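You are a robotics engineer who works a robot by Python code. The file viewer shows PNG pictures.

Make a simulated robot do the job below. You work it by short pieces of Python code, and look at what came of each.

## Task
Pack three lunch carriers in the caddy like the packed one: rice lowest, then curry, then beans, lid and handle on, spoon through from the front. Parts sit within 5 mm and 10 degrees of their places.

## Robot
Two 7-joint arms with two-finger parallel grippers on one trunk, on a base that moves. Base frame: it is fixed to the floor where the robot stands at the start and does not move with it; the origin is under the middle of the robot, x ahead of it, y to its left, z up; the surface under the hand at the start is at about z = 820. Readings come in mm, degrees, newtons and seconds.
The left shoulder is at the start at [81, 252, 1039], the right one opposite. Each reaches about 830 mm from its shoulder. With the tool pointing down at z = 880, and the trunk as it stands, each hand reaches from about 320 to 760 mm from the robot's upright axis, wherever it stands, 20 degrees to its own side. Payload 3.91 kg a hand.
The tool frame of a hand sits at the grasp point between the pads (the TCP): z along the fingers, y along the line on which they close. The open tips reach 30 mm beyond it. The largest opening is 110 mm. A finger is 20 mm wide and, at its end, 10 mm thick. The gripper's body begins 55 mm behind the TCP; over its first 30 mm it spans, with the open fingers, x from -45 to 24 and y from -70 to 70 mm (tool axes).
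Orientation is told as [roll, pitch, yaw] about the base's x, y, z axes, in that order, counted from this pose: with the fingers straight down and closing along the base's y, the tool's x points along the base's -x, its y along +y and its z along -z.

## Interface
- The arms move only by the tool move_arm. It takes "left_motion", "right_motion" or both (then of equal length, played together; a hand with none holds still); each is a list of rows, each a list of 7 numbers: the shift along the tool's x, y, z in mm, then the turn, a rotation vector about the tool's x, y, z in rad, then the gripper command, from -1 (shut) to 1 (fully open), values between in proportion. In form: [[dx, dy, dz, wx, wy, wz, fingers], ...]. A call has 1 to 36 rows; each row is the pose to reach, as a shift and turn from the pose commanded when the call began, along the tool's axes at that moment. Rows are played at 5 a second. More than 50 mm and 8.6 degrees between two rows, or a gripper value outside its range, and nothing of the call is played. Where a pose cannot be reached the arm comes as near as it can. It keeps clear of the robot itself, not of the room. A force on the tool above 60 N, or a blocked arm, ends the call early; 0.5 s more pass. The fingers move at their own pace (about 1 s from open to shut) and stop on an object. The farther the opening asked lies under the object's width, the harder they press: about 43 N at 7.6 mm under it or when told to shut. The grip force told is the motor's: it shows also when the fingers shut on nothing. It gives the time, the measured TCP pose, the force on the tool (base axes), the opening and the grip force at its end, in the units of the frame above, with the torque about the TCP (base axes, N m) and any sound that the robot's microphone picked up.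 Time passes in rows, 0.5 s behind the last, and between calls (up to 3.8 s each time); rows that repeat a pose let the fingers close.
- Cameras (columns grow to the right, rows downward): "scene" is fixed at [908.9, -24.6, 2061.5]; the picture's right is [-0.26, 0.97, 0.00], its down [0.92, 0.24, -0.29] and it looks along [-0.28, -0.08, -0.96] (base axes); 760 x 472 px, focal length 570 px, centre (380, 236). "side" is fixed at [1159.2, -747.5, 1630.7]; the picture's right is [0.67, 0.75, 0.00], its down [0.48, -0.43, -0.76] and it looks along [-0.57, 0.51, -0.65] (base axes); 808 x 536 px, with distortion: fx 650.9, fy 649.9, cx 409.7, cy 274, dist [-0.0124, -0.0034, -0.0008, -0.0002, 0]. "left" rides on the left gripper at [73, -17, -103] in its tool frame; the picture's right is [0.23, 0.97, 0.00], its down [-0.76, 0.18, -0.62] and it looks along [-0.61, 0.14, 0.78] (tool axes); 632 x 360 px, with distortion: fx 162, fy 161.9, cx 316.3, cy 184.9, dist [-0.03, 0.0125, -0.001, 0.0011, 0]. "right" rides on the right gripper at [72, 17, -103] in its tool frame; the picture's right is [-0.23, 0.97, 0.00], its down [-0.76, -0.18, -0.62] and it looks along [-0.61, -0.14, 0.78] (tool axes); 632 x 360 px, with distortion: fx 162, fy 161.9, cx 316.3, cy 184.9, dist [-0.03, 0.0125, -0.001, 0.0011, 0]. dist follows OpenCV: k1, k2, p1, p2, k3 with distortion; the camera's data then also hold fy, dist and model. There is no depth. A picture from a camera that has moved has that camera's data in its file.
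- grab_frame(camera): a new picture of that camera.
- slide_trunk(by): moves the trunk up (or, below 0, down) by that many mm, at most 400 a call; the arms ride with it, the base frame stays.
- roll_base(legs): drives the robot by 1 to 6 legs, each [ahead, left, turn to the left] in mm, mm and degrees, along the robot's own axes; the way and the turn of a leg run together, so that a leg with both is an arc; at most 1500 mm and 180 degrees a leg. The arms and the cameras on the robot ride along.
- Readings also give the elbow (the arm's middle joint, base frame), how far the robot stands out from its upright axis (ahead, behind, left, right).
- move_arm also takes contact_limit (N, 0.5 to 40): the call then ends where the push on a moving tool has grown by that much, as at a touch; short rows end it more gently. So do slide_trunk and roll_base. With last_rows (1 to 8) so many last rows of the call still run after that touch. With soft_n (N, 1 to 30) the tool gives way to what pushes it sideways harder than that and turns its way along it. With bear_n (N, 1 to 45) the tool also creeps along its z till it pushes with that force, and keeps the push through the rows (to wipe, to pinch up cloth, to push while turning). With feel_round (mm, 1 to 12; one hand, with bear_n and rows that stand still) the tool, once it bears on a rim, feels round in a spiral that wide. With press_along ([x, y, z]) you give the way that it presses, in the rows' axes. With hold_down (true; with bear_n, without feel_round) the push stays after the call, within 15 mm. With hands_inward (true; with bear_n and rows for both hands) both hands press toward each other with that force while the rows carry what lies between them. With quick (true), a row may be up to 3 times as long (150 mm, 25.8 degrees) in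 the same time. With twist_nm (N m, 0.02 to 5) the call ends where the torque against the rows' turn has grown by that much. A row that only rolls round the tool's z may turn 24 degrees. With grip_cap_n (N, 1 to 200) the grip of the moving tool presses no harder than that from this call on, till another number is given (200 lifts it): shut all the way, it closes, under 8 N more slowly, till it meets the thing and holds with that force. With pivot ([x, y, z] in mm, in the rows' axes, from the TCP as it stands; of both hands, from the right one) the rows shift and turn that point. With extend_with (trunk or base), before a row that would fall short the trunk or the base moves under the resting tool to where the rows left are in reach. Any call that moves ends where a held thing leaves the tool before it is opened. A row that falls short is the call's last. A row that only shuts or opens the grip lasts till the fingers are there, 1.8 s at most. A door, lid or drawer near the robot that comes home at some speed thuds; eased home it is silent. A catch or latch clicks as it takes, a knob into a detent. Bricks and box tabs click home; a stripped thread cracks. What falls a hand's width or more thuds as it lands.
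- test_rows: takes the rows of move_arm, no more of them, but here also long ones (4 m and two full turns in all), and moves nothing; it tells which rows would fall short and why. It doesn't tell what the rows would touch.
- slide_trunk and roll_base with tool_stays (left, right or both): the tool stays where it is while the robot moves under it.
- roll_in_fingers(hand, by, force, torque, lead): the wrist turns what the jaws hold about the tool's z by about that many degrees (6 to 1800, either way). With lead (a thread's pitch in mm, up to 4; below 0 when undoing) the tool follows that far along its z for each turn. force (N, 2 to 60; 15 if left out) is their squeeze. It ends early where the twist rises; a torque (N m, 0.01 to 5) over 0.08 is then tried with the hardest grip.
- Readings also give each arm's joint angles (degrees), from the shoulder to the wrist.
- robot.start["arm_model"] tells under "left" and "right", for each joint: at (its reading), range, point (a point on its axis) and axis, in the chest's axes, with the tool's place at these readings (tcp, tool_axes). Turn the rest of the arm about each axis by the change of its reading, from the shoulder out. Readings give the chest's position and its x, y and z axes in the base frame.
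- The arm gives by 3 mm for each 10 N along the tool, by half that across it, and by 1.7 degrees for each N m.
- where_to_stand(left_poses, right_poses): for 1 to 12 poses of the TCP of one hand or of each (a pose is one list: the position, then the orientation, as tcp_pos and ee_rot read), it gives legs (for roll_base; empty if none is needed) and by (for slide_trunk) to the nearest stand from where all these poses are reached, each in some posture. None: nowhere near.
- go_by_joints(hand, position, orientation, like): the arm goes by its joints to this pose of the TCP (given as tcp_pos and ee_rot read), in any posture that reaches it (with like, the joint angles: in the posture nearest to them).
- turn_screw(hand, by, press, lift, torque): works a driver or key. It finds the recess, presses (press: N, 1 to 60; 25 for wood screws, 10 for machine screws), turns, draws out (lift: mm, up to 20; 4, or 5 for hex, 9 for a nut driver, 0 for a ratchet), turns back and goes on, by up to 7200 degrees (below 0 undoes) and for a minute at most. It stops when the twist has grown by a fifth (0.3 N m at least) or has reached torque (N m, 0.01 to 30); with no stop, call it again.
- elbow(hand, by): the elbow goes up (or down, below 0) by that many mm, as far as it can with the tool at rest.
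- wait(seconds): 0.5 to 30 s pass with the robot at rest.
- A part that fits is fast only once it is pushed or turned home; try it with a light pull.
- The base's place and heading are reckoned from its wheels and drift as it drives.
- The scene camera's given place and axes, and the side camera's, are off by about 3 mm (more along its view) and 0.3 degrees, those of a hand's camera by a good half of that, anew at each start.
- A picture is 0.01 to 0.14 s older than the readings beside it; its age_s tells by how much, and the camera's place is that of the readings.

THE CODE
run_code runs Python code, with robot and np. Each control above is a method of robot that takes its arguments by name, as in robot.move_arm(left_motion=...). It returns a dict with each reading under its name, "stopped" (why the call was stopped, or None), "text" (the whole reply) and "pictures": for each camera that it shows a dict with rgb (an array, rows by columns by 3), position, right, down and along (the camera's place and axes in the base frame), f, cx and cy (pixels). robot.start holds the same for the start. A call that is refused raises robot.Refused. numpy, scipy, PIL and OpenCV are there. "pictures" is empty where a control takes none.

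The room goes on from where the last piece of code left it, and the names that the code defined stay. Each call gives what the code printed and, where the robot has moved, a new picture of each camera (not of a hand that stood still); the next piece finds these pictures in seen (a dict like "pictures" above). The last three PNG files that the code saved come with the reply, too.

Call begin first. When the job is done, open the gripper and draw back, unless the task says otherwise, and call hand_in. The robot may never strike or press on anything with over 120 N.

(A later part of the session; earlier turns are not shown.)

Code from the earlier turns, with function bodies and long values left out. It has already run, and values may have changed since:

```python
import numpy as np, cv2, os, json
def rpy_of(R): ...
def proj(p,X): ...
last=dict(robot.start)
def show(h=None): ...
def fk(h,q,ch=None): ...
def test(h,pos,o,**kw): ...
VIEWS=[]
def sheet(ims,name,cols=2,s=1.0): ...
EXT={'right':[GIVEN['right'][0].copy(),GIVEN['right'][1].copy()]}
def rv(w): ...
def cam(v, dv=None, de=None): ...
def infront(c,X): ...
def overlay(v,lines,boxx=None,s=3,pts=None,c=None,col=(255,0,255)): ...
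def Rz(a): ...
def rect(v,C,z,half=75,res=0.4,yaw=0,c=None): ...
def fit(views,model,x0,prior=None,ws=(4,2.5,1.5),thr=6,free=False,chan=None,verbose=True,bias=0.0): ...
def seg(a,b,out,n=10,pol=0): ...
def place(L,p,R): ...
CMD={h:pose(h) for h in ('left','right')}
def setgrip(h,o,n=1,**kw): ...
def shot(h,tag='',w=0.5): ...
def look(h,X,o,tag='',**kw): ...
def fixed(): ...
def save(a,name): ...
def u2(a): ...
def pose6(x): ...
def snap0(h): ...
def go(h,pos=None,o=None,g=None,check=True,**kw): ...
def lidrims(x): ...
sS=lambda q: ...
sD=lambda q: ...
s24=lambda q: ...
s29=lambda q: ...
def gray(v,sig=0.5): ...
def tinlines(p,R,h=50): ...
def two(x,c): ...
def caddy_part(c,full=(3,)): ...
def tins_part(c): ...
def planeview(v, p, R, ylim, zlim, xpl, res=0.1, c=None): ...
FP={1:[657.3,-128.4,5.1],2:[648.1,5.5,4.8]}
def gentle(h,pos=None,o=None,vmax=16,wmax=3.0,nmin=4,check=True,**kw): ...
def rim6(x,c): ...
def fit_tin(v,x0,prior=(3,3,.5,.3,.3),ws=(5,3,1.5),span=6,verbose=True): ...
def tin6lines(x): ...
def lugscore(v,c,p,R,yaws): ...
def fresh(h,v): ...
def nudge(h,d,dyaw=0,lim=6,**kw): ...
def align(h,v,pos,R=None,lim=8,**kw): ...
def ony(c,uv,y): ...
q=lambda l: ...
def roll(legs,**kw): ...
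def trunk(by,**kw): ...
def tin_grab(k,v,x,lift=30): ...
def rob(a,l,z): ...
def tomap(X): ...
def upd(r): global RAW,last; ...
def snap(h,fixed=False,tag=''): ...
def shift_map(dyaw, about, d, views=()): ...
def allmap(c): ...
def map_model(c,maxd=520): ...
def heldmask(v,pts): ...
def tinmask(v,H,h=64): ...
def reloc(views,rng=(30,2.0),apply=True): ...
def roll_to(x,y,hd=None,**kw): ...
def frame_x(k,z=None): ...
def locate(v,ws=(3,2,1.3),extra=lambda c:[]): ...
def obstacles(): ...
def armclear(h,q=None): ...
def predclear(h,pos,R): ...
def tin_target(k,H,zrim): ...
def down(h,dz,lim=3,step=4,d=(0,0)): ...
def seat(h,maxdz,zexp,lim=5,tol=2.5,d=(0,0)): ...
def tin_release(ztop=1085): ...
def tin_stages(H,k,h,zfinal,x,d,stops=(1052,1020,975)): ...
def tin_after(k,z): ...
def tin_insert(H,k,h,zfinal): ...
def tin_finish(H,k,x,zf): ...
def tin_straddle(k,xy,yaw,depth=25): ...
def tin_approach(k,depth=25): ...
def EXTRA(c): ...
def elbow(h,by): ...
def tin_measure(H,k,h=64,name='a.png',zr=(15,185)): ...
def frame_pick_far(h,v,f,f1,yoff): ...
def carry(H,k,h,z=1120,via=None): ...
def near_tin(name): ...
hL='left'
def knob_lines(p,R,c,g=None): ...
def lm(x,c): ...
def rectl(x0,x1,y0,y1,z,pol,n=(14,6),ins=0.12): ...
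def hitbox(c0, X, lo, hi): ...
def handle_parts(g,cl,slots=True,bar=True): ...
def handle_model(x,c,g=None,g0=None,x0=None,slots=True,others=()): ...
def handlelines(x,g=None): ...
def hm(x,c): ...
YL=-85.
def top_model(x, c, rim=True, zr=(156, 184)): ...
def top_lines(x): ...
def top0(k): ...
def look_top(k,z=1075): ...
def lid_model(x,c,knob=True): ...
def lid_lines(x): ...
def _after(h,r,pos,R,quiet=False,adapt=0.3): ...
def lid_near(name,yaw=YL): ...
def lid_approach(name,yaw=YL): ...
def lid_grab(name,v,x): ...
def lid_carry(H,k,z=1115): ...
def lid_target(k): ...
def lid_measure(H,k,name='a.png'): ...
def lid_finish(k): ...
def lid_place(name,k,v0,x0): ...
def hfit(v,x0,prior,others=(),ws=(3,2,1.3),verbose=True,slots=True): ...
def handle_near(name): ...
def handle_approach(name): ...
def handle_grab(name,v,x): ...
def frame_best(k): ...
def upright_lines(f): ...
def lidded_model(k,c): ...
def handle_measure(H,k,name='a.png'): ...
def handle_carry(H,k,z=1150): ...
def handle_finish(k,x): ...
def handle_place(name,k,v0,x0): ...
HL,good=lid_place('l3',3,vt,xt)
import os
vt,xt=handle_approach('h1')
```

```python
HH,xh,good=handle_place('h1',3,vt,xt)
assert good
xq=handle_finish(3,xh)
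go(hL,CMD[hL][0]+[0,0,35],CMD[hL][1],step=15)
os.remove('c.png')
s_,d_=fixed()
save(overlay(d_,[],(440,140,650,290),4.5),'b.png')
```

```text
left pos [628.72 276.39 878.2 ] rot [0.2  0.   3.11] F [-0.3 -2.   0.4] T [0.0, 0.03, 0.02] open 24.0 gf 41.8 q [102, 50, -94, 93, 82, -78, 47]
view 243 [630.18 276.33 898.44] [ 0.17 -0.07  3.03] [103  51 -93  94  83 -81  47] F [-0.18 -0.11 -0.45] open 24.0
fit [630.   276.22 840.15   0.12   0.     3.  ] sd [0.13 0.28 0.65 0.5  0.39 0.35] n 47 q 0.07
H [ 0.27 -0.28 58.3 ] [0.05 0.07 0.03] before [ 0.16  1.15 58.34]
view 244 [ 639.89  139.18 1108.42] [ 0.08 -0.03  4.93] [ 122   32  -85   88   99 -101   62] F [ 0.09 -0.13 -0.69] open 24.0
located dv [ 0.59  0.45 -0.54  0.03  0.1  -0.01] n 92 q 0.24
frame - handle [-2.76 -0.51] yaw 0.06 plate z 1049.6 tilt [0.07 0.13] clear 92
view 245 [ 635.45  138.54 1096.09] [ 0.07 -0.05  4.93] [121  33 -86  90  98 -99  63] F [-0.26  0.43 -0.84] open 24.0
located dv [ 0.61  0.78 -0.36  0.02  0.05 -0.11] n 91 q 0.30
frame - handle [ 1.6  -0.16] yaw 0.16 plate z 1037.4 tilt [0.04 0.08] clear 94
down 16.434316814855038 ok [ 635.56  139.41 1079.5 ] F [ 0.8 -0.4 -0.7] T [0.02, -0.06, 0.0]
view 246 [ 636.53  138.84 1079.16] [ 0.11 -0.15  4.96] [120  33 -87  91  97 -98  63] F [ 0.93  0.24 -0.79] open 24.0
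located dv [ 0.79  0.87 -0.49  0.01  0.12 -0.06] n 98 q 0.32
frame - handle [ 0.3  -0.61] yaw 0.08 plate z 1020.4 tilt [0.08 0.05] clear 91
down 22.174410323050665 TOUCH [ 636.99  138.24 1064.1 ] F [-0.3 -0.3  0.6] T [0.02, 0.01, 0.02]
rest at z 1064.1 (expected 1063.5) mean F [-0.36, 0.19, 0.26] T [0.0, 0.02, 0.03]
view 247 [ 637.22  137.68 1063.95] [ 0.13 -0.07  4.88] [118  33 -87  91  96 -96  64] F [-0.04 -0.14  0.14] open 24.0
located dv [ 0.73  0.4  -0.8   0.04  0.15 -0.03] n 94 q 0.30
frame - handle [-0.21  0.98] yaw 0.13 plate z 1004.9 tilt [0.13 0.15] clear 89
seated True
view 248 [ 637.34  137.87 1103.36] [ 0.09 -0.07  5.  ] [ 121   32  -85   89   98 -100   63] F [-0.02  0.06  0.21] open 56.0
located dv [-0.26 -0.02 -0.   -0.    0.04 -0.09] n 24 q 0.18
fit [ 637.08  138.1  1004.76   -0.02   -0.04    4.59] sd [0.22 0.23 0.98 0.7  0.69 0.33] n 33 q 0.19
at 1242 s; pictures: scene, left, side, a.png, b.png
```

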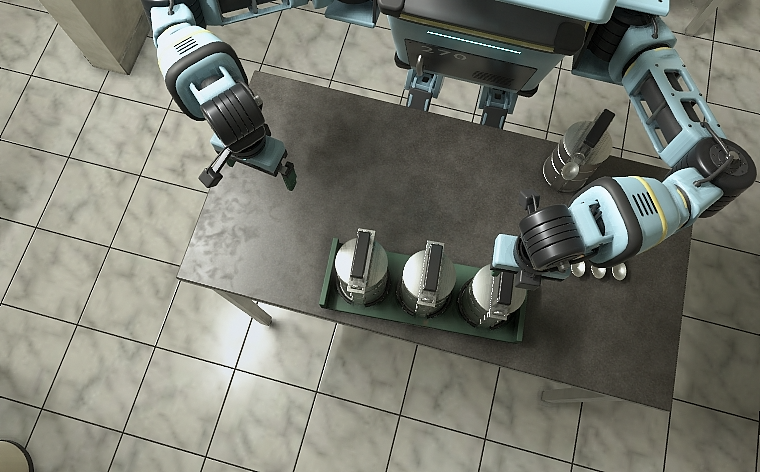

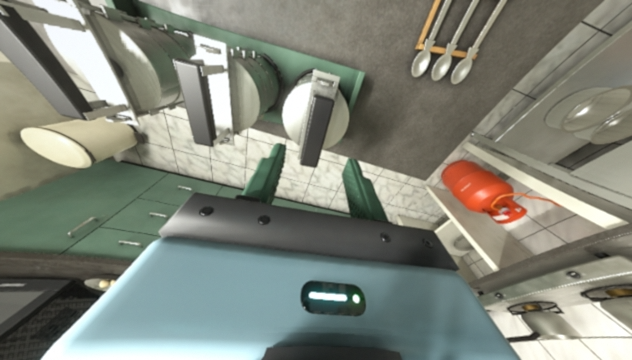

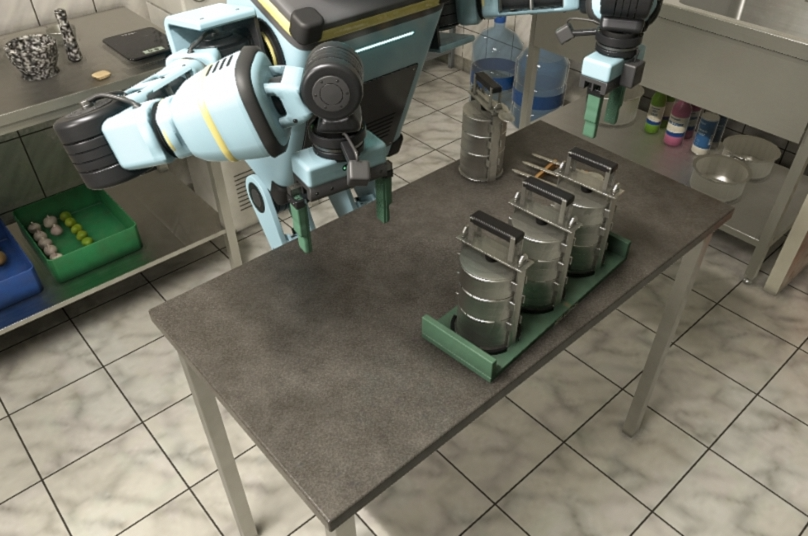

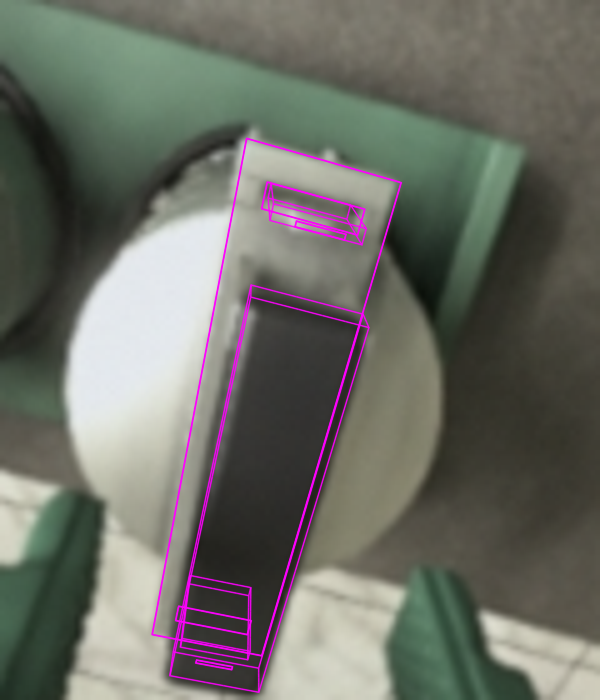

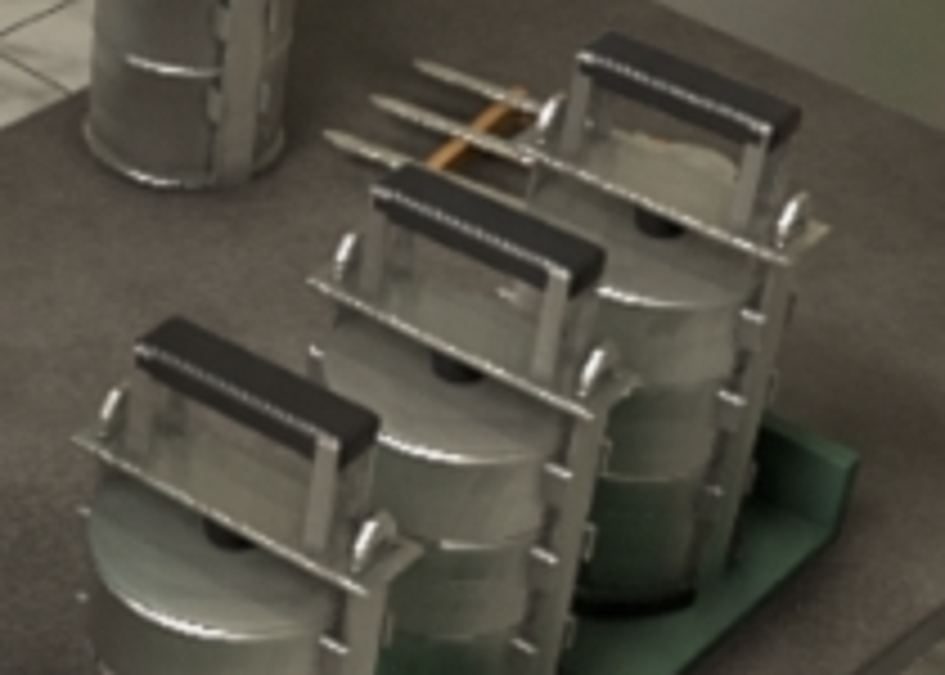

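```python
AM=robot.start['arm_model']
print({k:[np.round(j['range']).tolist() for j in AM[k]['joints']] if 'joints' in AM[k] else list(AM[k].keys()) for k in AM})
print([k for k in last.keys() if 'chest' in k.lower()],[last[k] for k in last.keys() if 'chest' in k.lower()])
for h in ('left','right'):
    p,R,pts=fk(h,last[h+'_joint angles']);print(h,np.round(pts,0).tolist())
SG=dict(Ls=125.,w=4.8,cw=8.7,cl=14.,cw2=4.5,bc=35.5,ba=22.,bb=15.5,tl=10.,tw=1.5)
def spoon_parts(g,which='stcb'):
    # origin: middle of the collar's front edge, top face; +x toward the bowl
    L=[]
    for s in (1,-1):
        if 's' in which: L.append(seg([-g['Ls']+g['tl']+3,s*g['w'],0],[-4,s*g['w'],0],[0,s,0],26,-1))
        if 't' in which: L.append(seg([-g['Ls']+0.15*g['tl'],s*(g['tw']+0.15*(g['w']-g['tw'])),0],[-g['Ls']+0.85*g['tl'],s*(g['tw']+0.85*(g['w']-g['tw'])),0],[0,s,0],4,-1))
        if 'c' in which:
            L.append(seg([1.5,s*(g['cw']-(g['cw']-g['cw2'])*1.5/g['cl']),0],[g['cl']*0.4,s*(g['cw']-(g['cw']-g['cw2'])*0.4),0],[0,s,0],3,-1))
            L.append(seg([0,s*6.2,0],[0,s*7.7,0],[-1,0,0],3,-1))
    if 't' in which: L.append(seg([-g['Ls'],-.6,0],[-g['Ls'],.6,0],[-1,0,0],3,-1))
    if 'b' in which:
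        a=np.radians(np.linspace(-135,135,40));X=np.c_[g['bc']+g['ba']*np.cos(a),g['bb']*np.sin(a),np.full(40,g.get('bz',0))]
        L.append((X,X+np.c_[np.cos(a),np.sin(a),0*a],-1))
    return L
def spoon_model(x,c,g=None,which='stcb'): return place(spoon_parts(g or SG,which),*pose6(x))
def spoon_outline(g=None):
    g=g or SG;h=[[-g['Ls'],g['tw']],[-g['Ls']+g['tl'],g['w']],[-60,g['w']],[0,g['w']],[0,g['cw']],[g['cl'],g['cw2']]]
    P=np.array([[a,b,0] for a,b in h[::-1]]+[[a,-b,0] for a,b in h]);a=np.radians(np.linspace(-180,180,40))
    return [P,np.c_[g['bc']+g['ba']*np.cos(a),g['bb']*np.sin(a),np.full(40,g.get('bz',0))]]
def spoon_lines(x):
    p,R=pose6(x);return [p+L@R.T for L in spoon_outline()]
SP={'s1':[335+453*.3,250+216*.3,838,0,0,9.8],'s2':[335+427*.3,250+361*.3,838,0,0,9.8],'s3':[335+401*.3,250+507*.3,838,0,0,9.8]}
keys=['Ls','w','cw','bc','ba','bb','tl','tw']
def sm(x,c):
    g=dict(SG);g.update(zip(keys,x[11:19]));g['bz']=x[19];L=[]
    for i in range(3): L+=spoon_model([x[3*i],x[3*i+1],x[9],0,x[10],x[3*i+2]],c,g)
    return L
VP=[VIEWS[i] for i in (175,176,179,180,181)]
xs_=fit(VP,sm,sum([[SP[n][0],SP[n][1],SP[n][5]] for n in ('s1','s2','s3')],[])+[838,0]+[SG[k] for k in keys]+[0],prior=[3,3,2]*3+[3,2]+[3,1,1,2,2,2,2,1,3],ws=(3,2,1.5,1.2))
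SG.update(zip(keys,xs_[11:19]));SG['bz']=xs_[19]
for i,n in enumerate(('s1','s2','s3')): SP[n]=[xs_[3*i],xs_[3*i+1],xs_[9],0,xs_[10],xs_[3*i+2]]
al=sum([spoon_lines(SP[n]) for n in SP],[])
sheet([overlay(VIEWS[180],al,(110,15,380,180),4),overlay(VIEWS[233],[],(0,135,180,250),6)],'a.png',1)
```

```text
{'left': ['at', 'range', 'point', 'axis', 'slides', 'tcp', 'tool_axes'], 'right': ['at', 'range', 'point', 'axis', 'slides', 'tcp', 'tool_axes']}
['chest position', 'chest axes'] [array([ 142.65,  -27.23, 1190.9 ]), array([[ 0.93,  0.  , -0.37],
       [-0.  ,  1.  ,  0.  ],
       [ 0.37,  0.  ,  0.93]])]
left [[161.0, 155.0, 1183.0], [161.0, 225.0, 1183.0], [244.0, 277.0, 1202.0], [453.0, 372.0, 1251.0], [529.0, 309.0, 1280.0], [638.0, 138.0, 1331.0], [638.0, 138.0, 1276.0]]
right [[162.0, -209.0, 1183.0], [162.0, -279.0, 1183.0], [214.0, -364.0, 1192.0], [358.0, -547.0, 1223.0], [440.0, -495.0, 1255.0], [568.0, -340.0, 1313.0], [569.0, -340.0, 1258.0]]
fit [471.52 313.65  10.04 463.61 358.13   9.98 455.66 402.66   9.98 836.26  -0.28 127.19   4.6   10.14  35.94  22.62  15.83   9.29   1.5   -0.2 ] sd [0.13 0.06 0.06 0.11 0.04 0.05 0.1  0.04 0.04 0.15 0.14 0.35 0.03 0.14 0.13 0.13 0.05 0.63 0.21 0.24] n 1167 q 0.11
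at 1242 s; pictures: a.png
```

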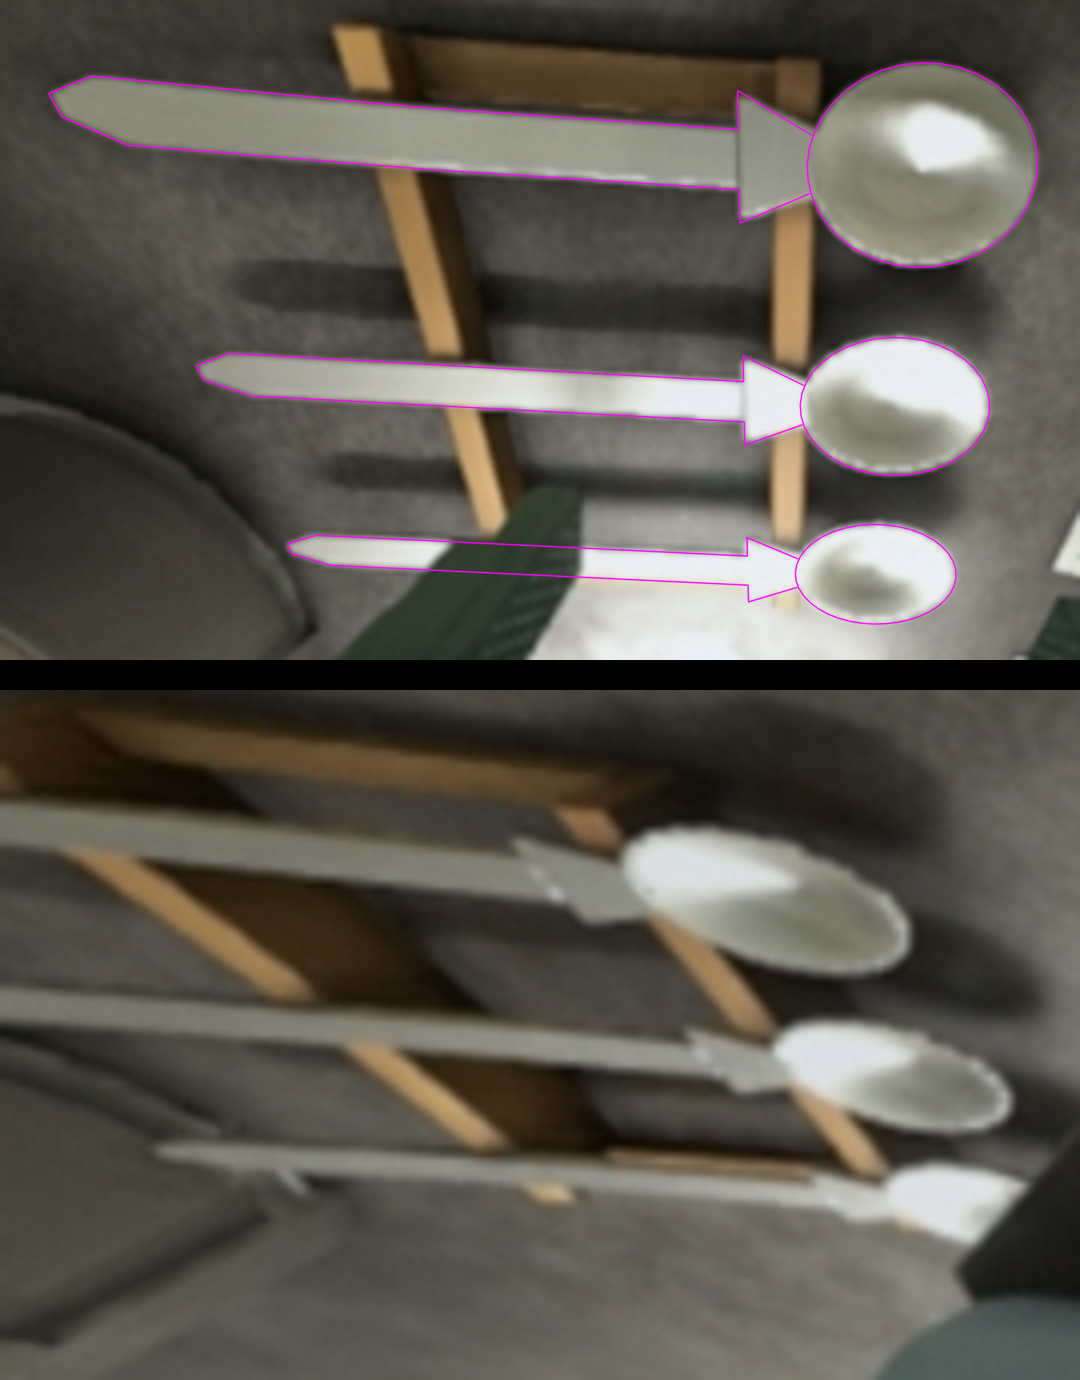

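```python
SG.update(cw=10.,tw=1.5)
def floorview(v,half=1800,res=6.,C=(700,-100)):
    a=rect(v,C,0,half=half,res=res).copy();n=a.shape[0]
    for x in range(-1000,2600,500):
        r=int((x-C[0])/res+n/2);cv2.line(a,(0,r),(n,r),(255,255,0),1);cv2.putText(a,'x%d'%x,(2,r-2),0,0.4,(255,255,0),1)
    for y in range(-1500,1600,500):
        k=int((y-C[1])/res+n/2);cv2.line(a,(k,0),(k,n),(255,255,0),1);cv2.putText(a,'y%d'%y,(k+2,12),0,0.4,(255,255,0),1)
    f=lambda x,y:(int((y-C[1])/res+n/2),int((x-C[0])/res+n/2))
    cv2.rectangle(a,f(210,-535),f(755,562),(255,0,255),1)
    return a
s_,d_=fixed()
sheet([floorview(s_),floorview(VIEWS[195]),floorview(VIEWS[214]),floorview(VIEWS[153]),floorview(VIEWS[183]),floorview(VIEWS[140])],'a.png',3)
print(last['stands out'])
W=[np.round(w['tcp']) for w in VIEWS if w['tcp'][2]<500] if 'tcp' in VIEWS[-1] else None
print(W)
```

```text
[579.0, 280.0, 470.0, 592.0]
[array([  299., -1675.,   199.]), array([  300., -1672.,   123.]), array([  300., -1668.,    98.]), array([  300., -1670.,    69.]), array([  300., -1670.,    98.])]
at 1242 s; pictures: a.png
```

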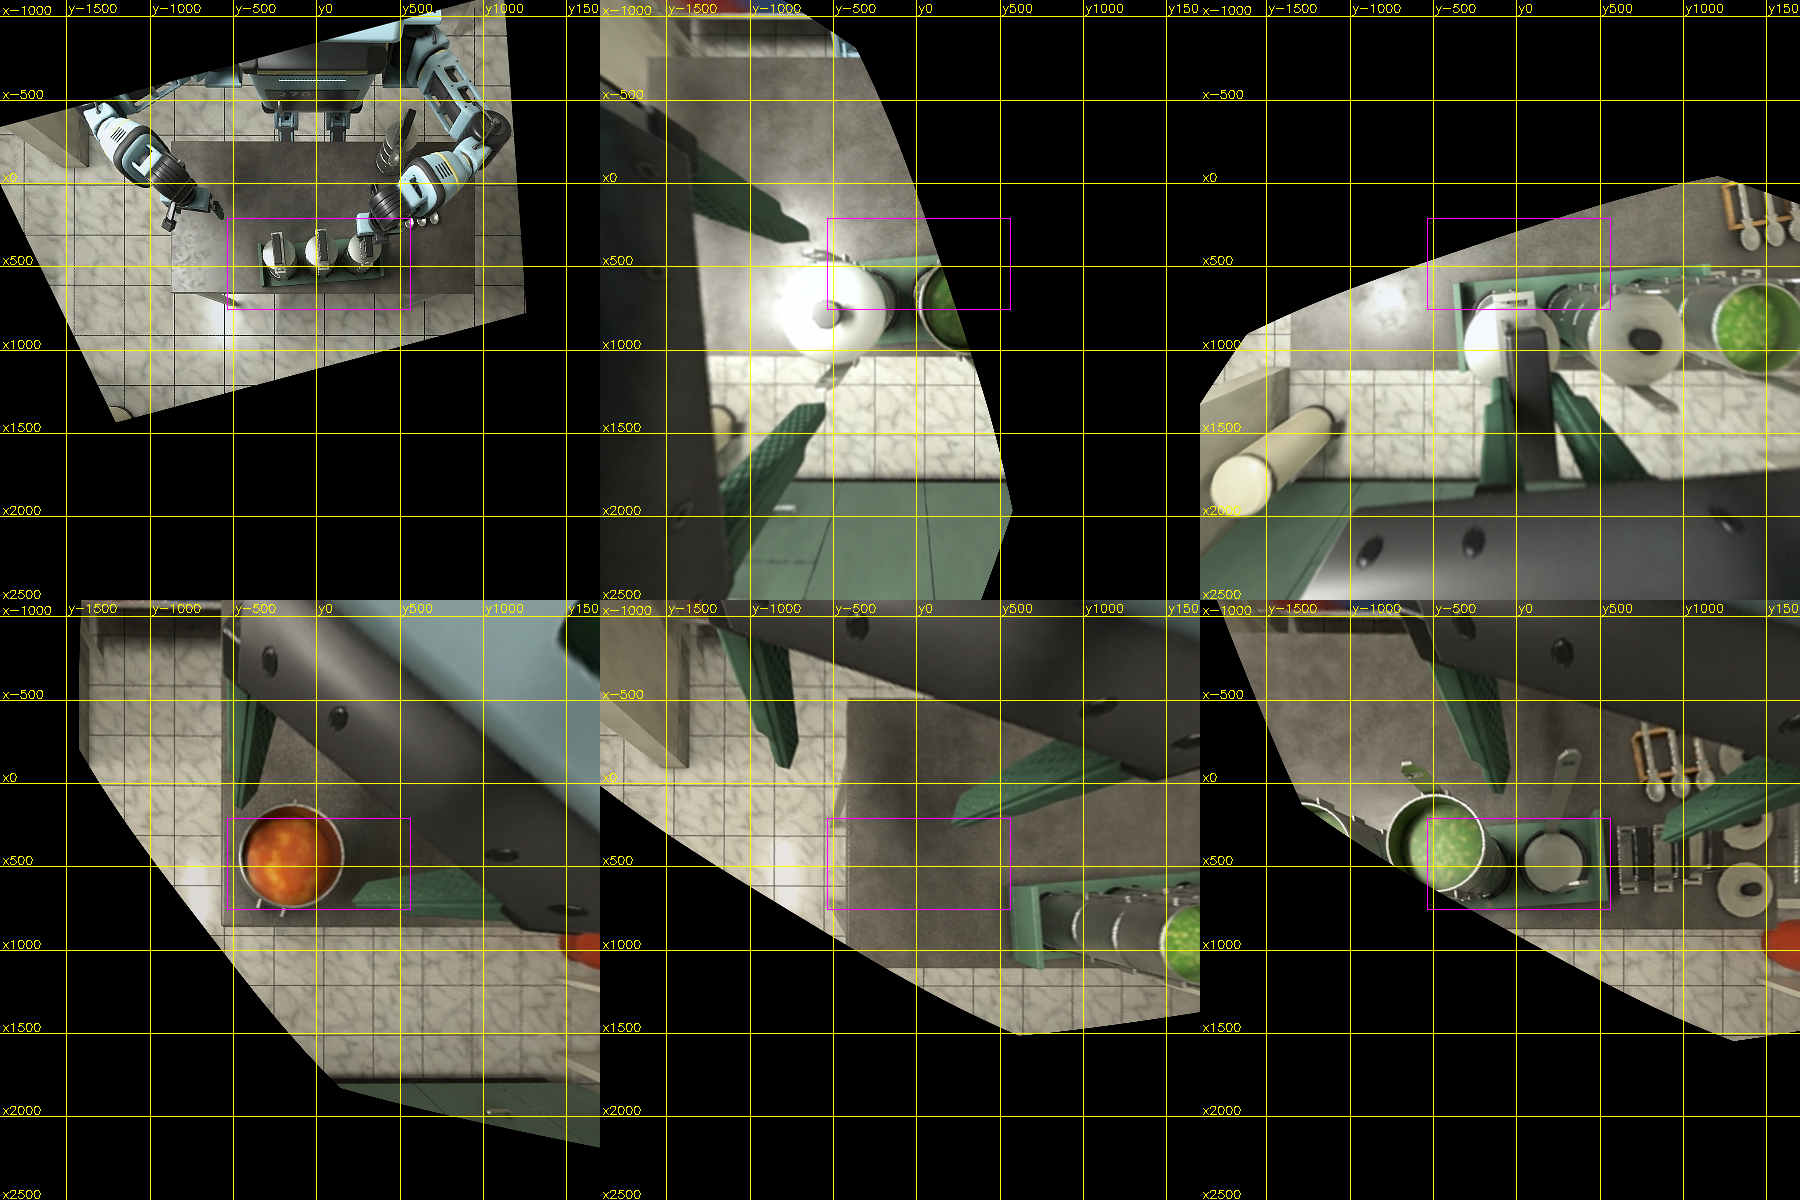

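```python
go(hL,[600,330,1150],[0,0,0],step=25)
r=roll_to(-120,-28,0)
def obs_pose(h,C,T,dip=8.,roll=0.):
    C=np.array(C,float);z=np.array(T,float)-C;z/=np.linalg.norm(z);x=np.array([0,0,-1.]);x-=z*(x@z);x/=np.linalg.norm(x)
    R=np.c_[x,np.cross(z,x),z]@rv([0,0,np.radians(roll)])@rv([0,np.radians(dip),0])
    return C-R@EXT[h][0],R
uS=u2(-20);nS=u2(70);TS=np.array([*(np.array([280,259])+55*uS),1000]);CS=np.array([*(TS[:2]+40*uS-145*nS),1018])
pS,RS=obs_pose('right',CS,TS);print(pS,rpy_of(RS),'tips',pS+30*RS[:,2],'wrist',pS-190*RS[:,2])
show('right'); print(predclear('right',pS,RS))
p1=pS+[0,-150,40]
print(test('right',p1,RS))
```

```text
base [-115.62  -27.05    0.11] stopped None out [554.0, 280.0, 585.0, 592.0]
[ 346.39  208.59 1061.66] [ -0.   -75.18  85.42] tips [ 348.71  237.5  1053.99] wrist [ 331.73   25.5  1110.27]
right pos [ 340.85 -343.57 1123.7 ] rot [  0.     0.1  171.91] F [ 0.8 -0.8 -0.8] T [-0.01, 0.01, -0.01] open 110.0 gf 0.1 q [121, 58, -80, 107, -80, 106, 58]
(177, np.float64(0.0), [80, 0, -65, 87, -105, 36, 161])
every row is in reach
at 1247 s; pictures: scene, right, left, side
```

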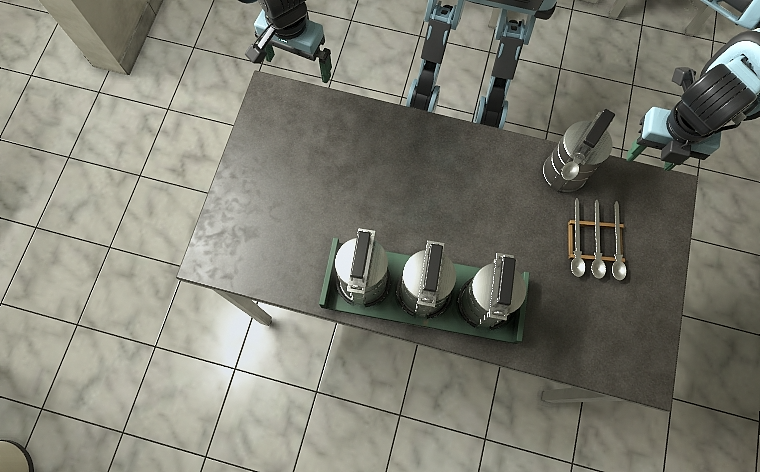

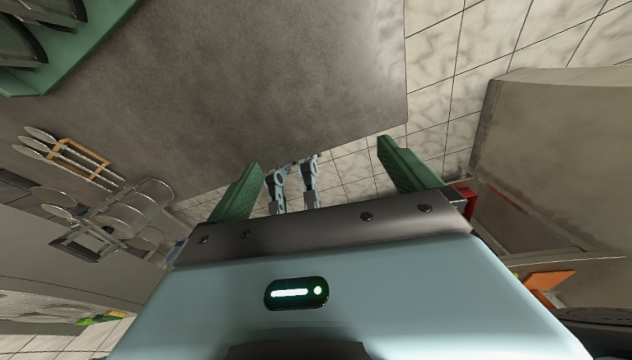

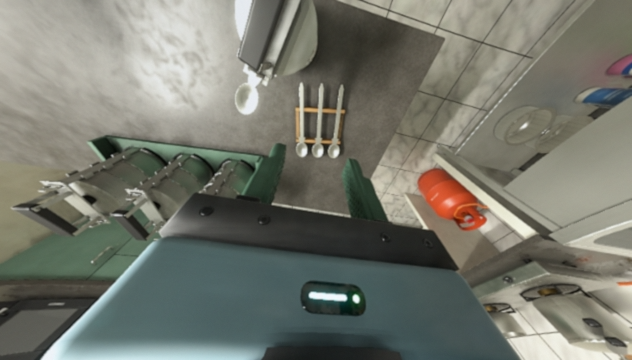

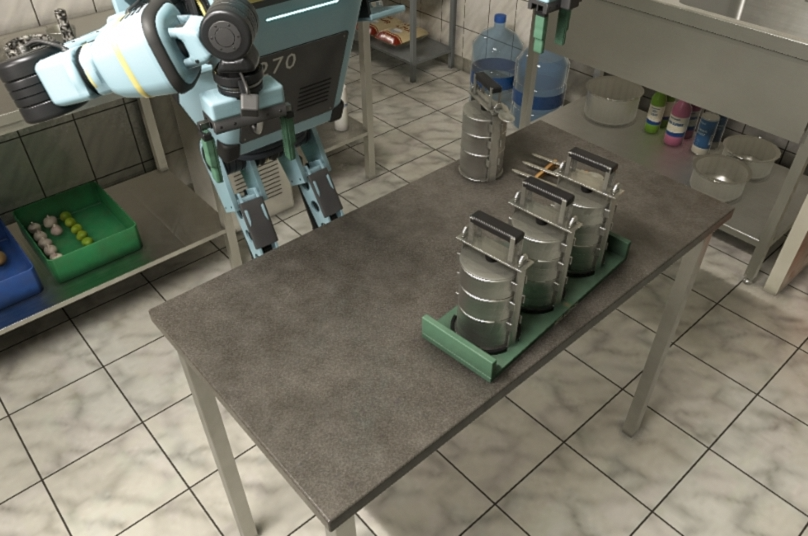

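```python
go(hL,[370,520,1150],[0,0,0],step=25)
setgrip('right',8)
CS=np.array([*(TS[:2]+40*uS-160*nS),1008]);pS,RS=obs_pose('right',CS,TS,dip=2);print(pS,rpy_of(RS),'tips',pS+30*RS[:,2])
go('right',pS+[10,-150,30],RS,step=20,dstep=5)
vS0=shot('right')
vS1=look('right',pS,RS,step=12)
sheet([overlay(vS1,[],(150,0,470,130),4)],'a.png',1)
```

```text
[ 343.13  184.41 1071.94] [  0.   -85.22  84.04] tips [ 346.24  214.15 1069.44]
view 249 [ 353.88   35.38 1102.73] [ -2.53 -85.27  86.53] [ 92  33 -80 107 -53  15 128] F [ 0.22 -0.04  0.06] open 8.2
view 250 [ 344.42  184.28 1071.73] [ -2.53 -85.27  86.68] [ 97   9 -92  91 -53   2 129] F [-0.36  0.    0.37] open 8.2
at 1262 s; pictures: scene, right, left, side, a.png
```

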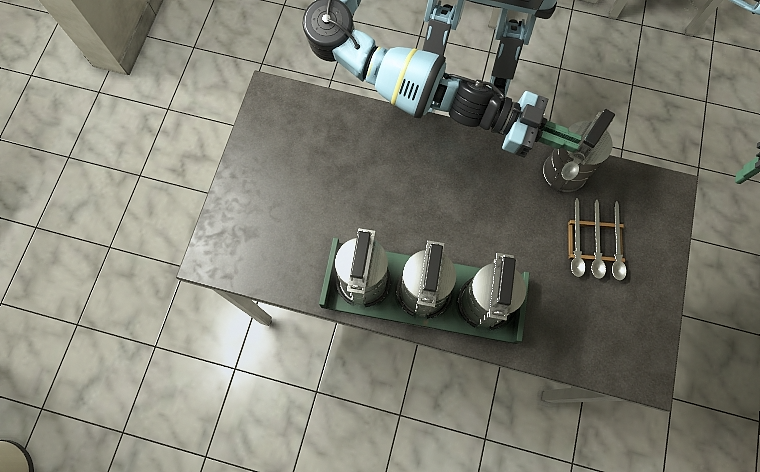

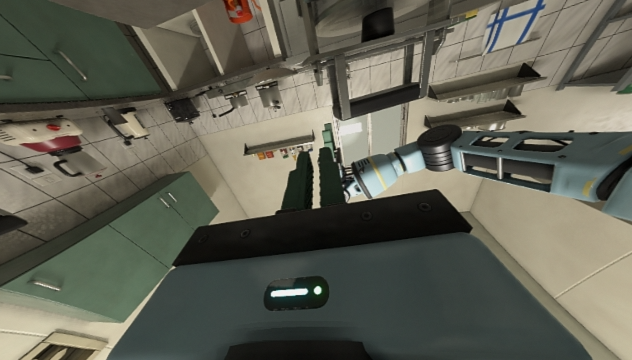

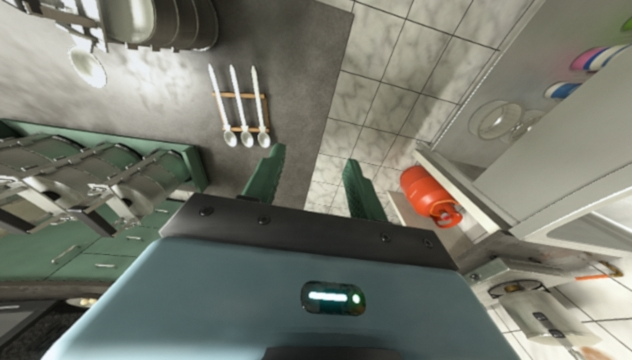

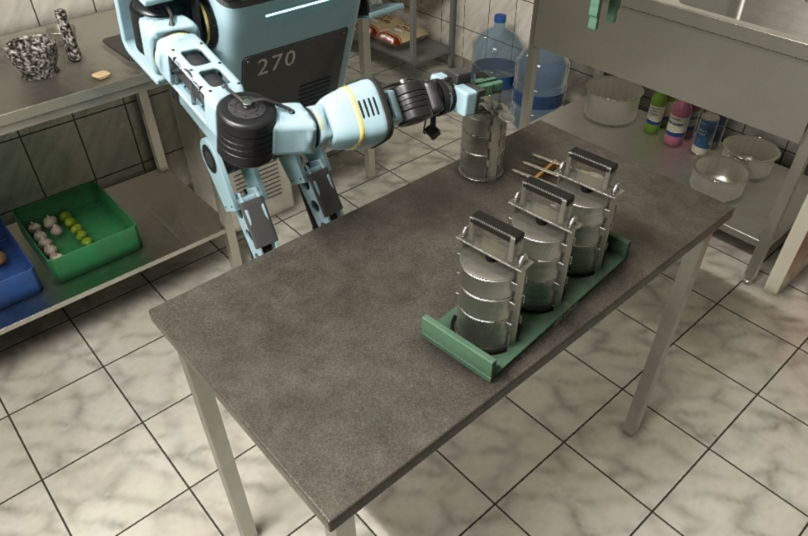

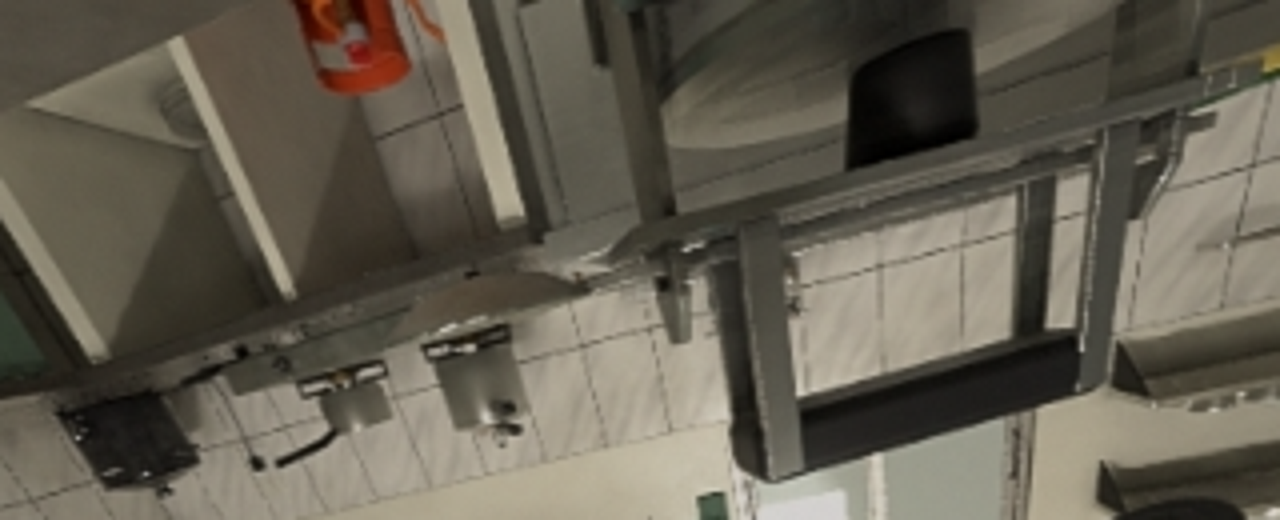

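```python
CS2=np.array([*(TS[:2]+20*uS-150*nS),1060]);p2,R2=obs_pose('right',CS2,TS-[*(20*uS),0],dip=0);print('tips',p2+30*R2[:,2])
vS2=look('right',p2,R2,step=10,dstep=4)
CS3=np.array([*(TS[:2]+125*uS-115*nS),1025]);p3,R3=obs_pose('right',CS3,TS,dip=0);print('tips',p3+30*R3[:,2],predclear('right',p3,R3))
go('right',p2+[15,-30,10],R2,step=10)
vS3=look('right',p3,R3,step=10,dstep=4)
def vplane(v,o,yaw,slim,zlim,off=0.,res=0.15,c=None,tick=True):
    c=c or cam(v);ss=np.arange(slim[0],slim[1],res);zs=np.arange(zlim[1],zlim[0],-res);S,Z=np.meshgrid(ss,zs)
    X=np.c_[S.ravel(),np.full(S.size,off),np.zeros(S.size)]@Rz(yaw).T+[o[0],o[1],0];X[:,2]=Z.ravel()
    uv=proj(c,X).astype(np.float32);uv[~infront(c,X)]=-50;a=cv2.remap(v['rgb'],uv[:,0].reshape(S.shape),uv[:,1].reshape(S.shape),cv2.INTER_CUBIC).copy()
    a=np.clip((a.astype(float)/255)**0.75*290,0,255).astype(np.uint8)
    if tick:
        for z in range(int(np.ceil(zlim[0]/5))*5,int(zlim[1]),5):
            r=int(round((zlim[1]-z)/res));cv2.line(a,(0,r),(10,r),(255,255,0),1);cv2.line(a,(a.shape[1]-10,r),(a.shape[1],r),(255,255,0),1)
            if z%10==0: cv2.putText(a,str(z),(12,r+4),0,0.4,(255,255,0),1)
        for s in range(int(np.ceil(slim[0]/10))*10,int(slim[1]),10):
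            k=int(round((s-slim[0])/res));cv2.line(a,(k,0),(k,8),(255,255,0),1);cv2.putText(a,str(s),(k-8,20),0,0.35,(255,255,0),1)
    return a
sheet([vplane(w,(280,259),-20,(-90,125),(965,1045),res=0.18) for w in (vS1,vS2,vS3)],'a.png',1)
```

```text
tips [ 329.73  242.43 1079.39]
view 251 [ 328.57  214.63 1090.71] [ -0.44 -68.9   85.08] [ 125   -1 -112   90  -37    0  142] F [-0.18 -0.05 -0.06] open 8.2
tips [ 358.78  225.24 1077.51] (108, np.float64(0.0), [100, -10, -86, 42, -19, 65, 90])
view 252 [ 372.42  198.83 1082.87] [  1.97 -81.4  115.38] [ 96 -11 -75  43 -32  66  95] F [ 0.22  0.17 -0.09] open 8.2
at 1269 s; pictures: scene, right, side, a.png
```

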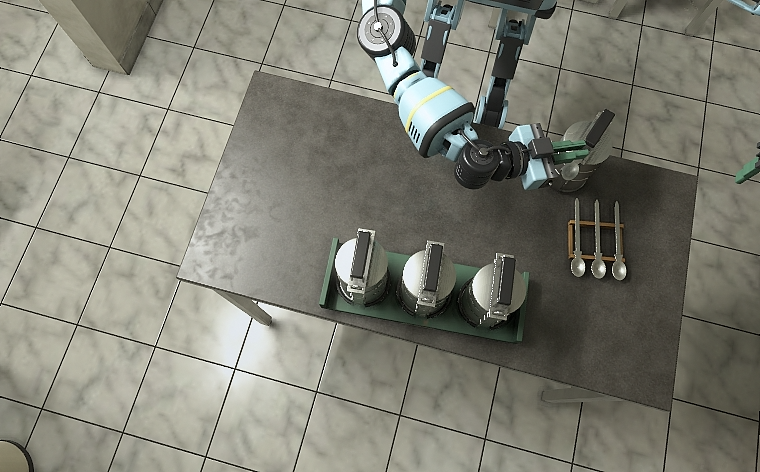

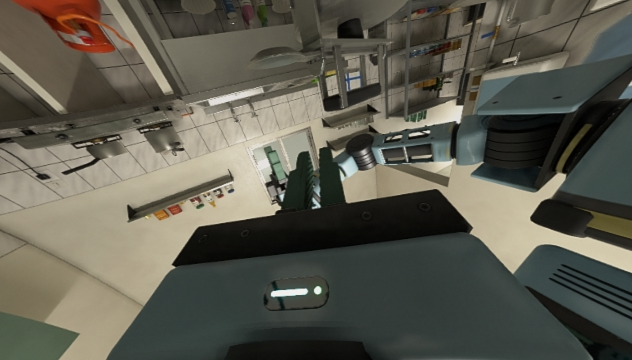

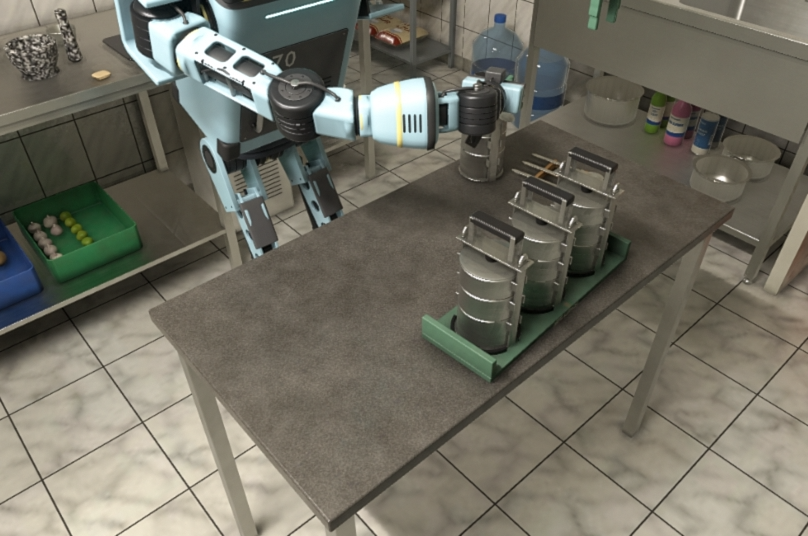

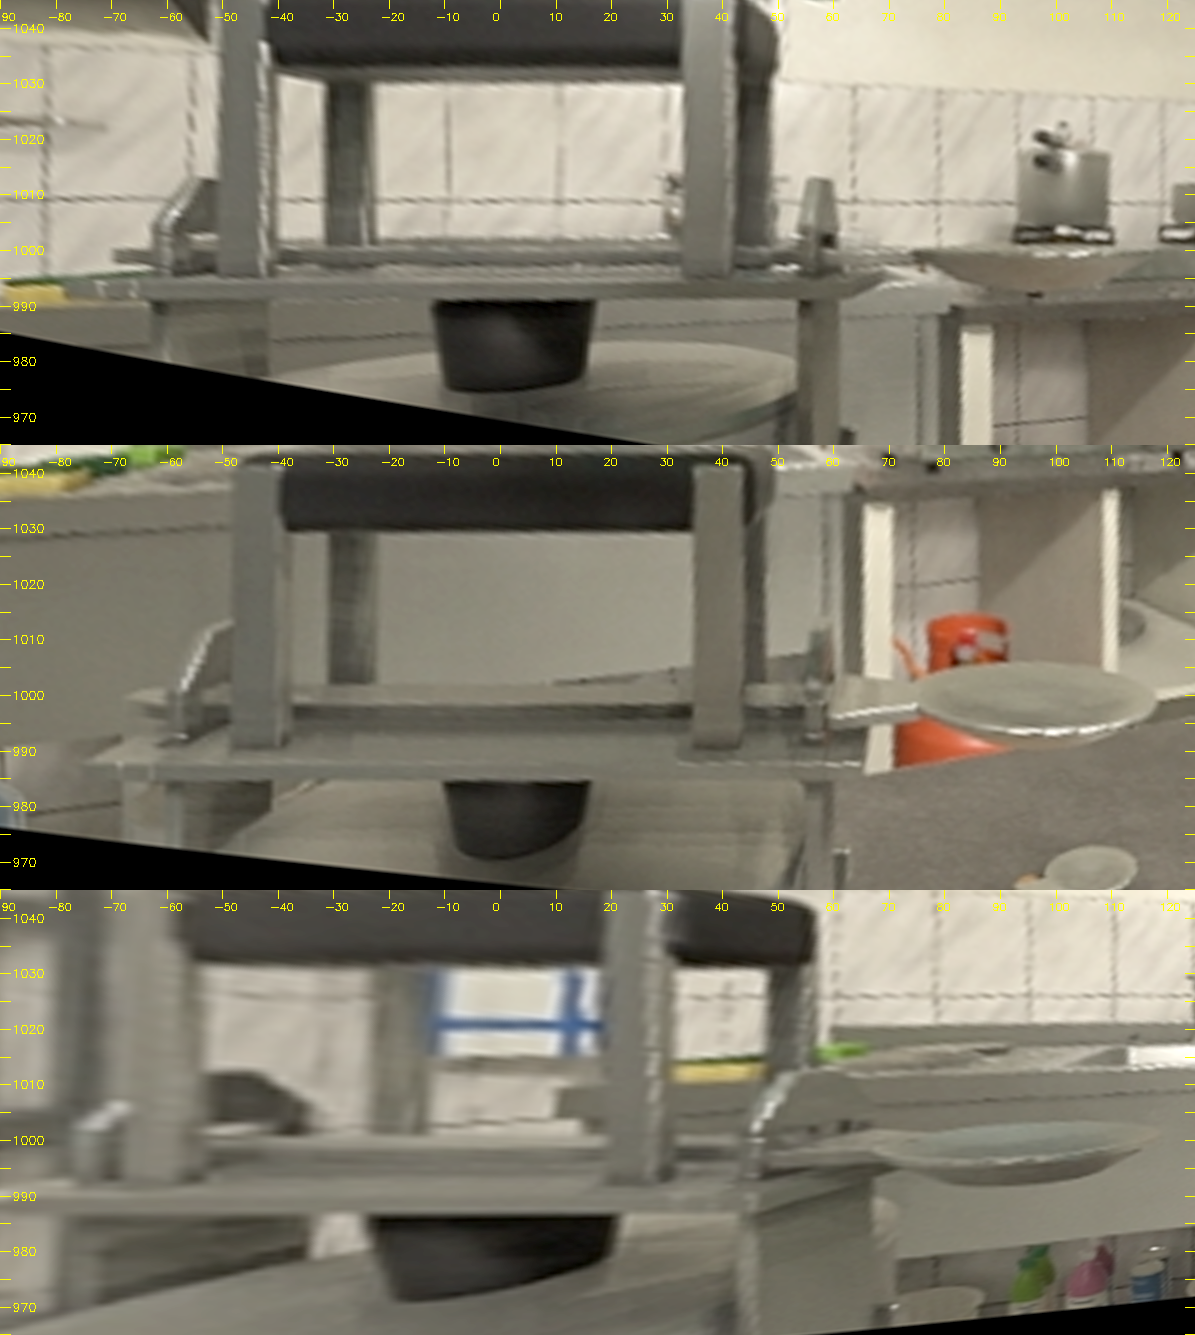

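```python
go('right',p3+[10,-60,20],R3,step=12)
f=frame_best(1);u=u2(f[2]);n=u2(f[2]+90);T1=np.array([*(f[:2]-55*u),1013.5])
C1=np.array([*(T1[:2]-125*u),1013.5]);p1,R1=obs_pose('right',C1,T1,dip=0);print('tips',p1+30*R1[:,2],predclear('right',p1,R1))
go('right',[430,-60,1120],obs_pose('right',C1,C1+[100,80,0],dip=0)[1],step=20,dstep=5)
go('right',p1+[-90,-10,20],R1,step=20,dstep=5)
vA=look('right',p1,R1,step=10)
C2=np.array([*(T1[:2]-95*u-85*n),1016]);p2,R2=obs_pose('right',C2,T1,dip=0);print('tips',p2+30*R2[:,2],predclear('right',p2,R2))
vB=look('right',p2,R2,step=8,dstep=4)
pf=np.array([f[0],f[1],0]);Rf=Rz(f[2])
sheet([vplane(w,T1,f[2]+90,(-25,25),(995,1035),res=0.08) for w in (vA,vB)],'a.png',2)
save(vplane(vB,f,f[2],(-85,85),(975,1060),res=0.15),'b.png')
```

```text
tips [ 614.43 -149.45 1086.43] (168, np.float64(0.0), [77, 26, -60, 92, -19, -50, 73])
view 253 [ 584.66 -152.08 1085.48] [ 50.   -89.86 -44.6 ] [ 112   28 -111   92  -11  -60  114] F [ 0.08  0.23 -0.2 ] open 8.2
tips [ 621.58 -138.46 1086.27] (173, np.float64(30.6), [99, 39, -87, 81, -90, -5, 171])
view 254 [ 602.83 -159.96 1089.02] [ -9.93 -89.26  56.79] [ 78  30 -49  73 -68  21 126] F [ 0.04  0.48 -0.04] open 8.2
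at 1286 s; pictures: scene, right, side, a.png, b.png
```

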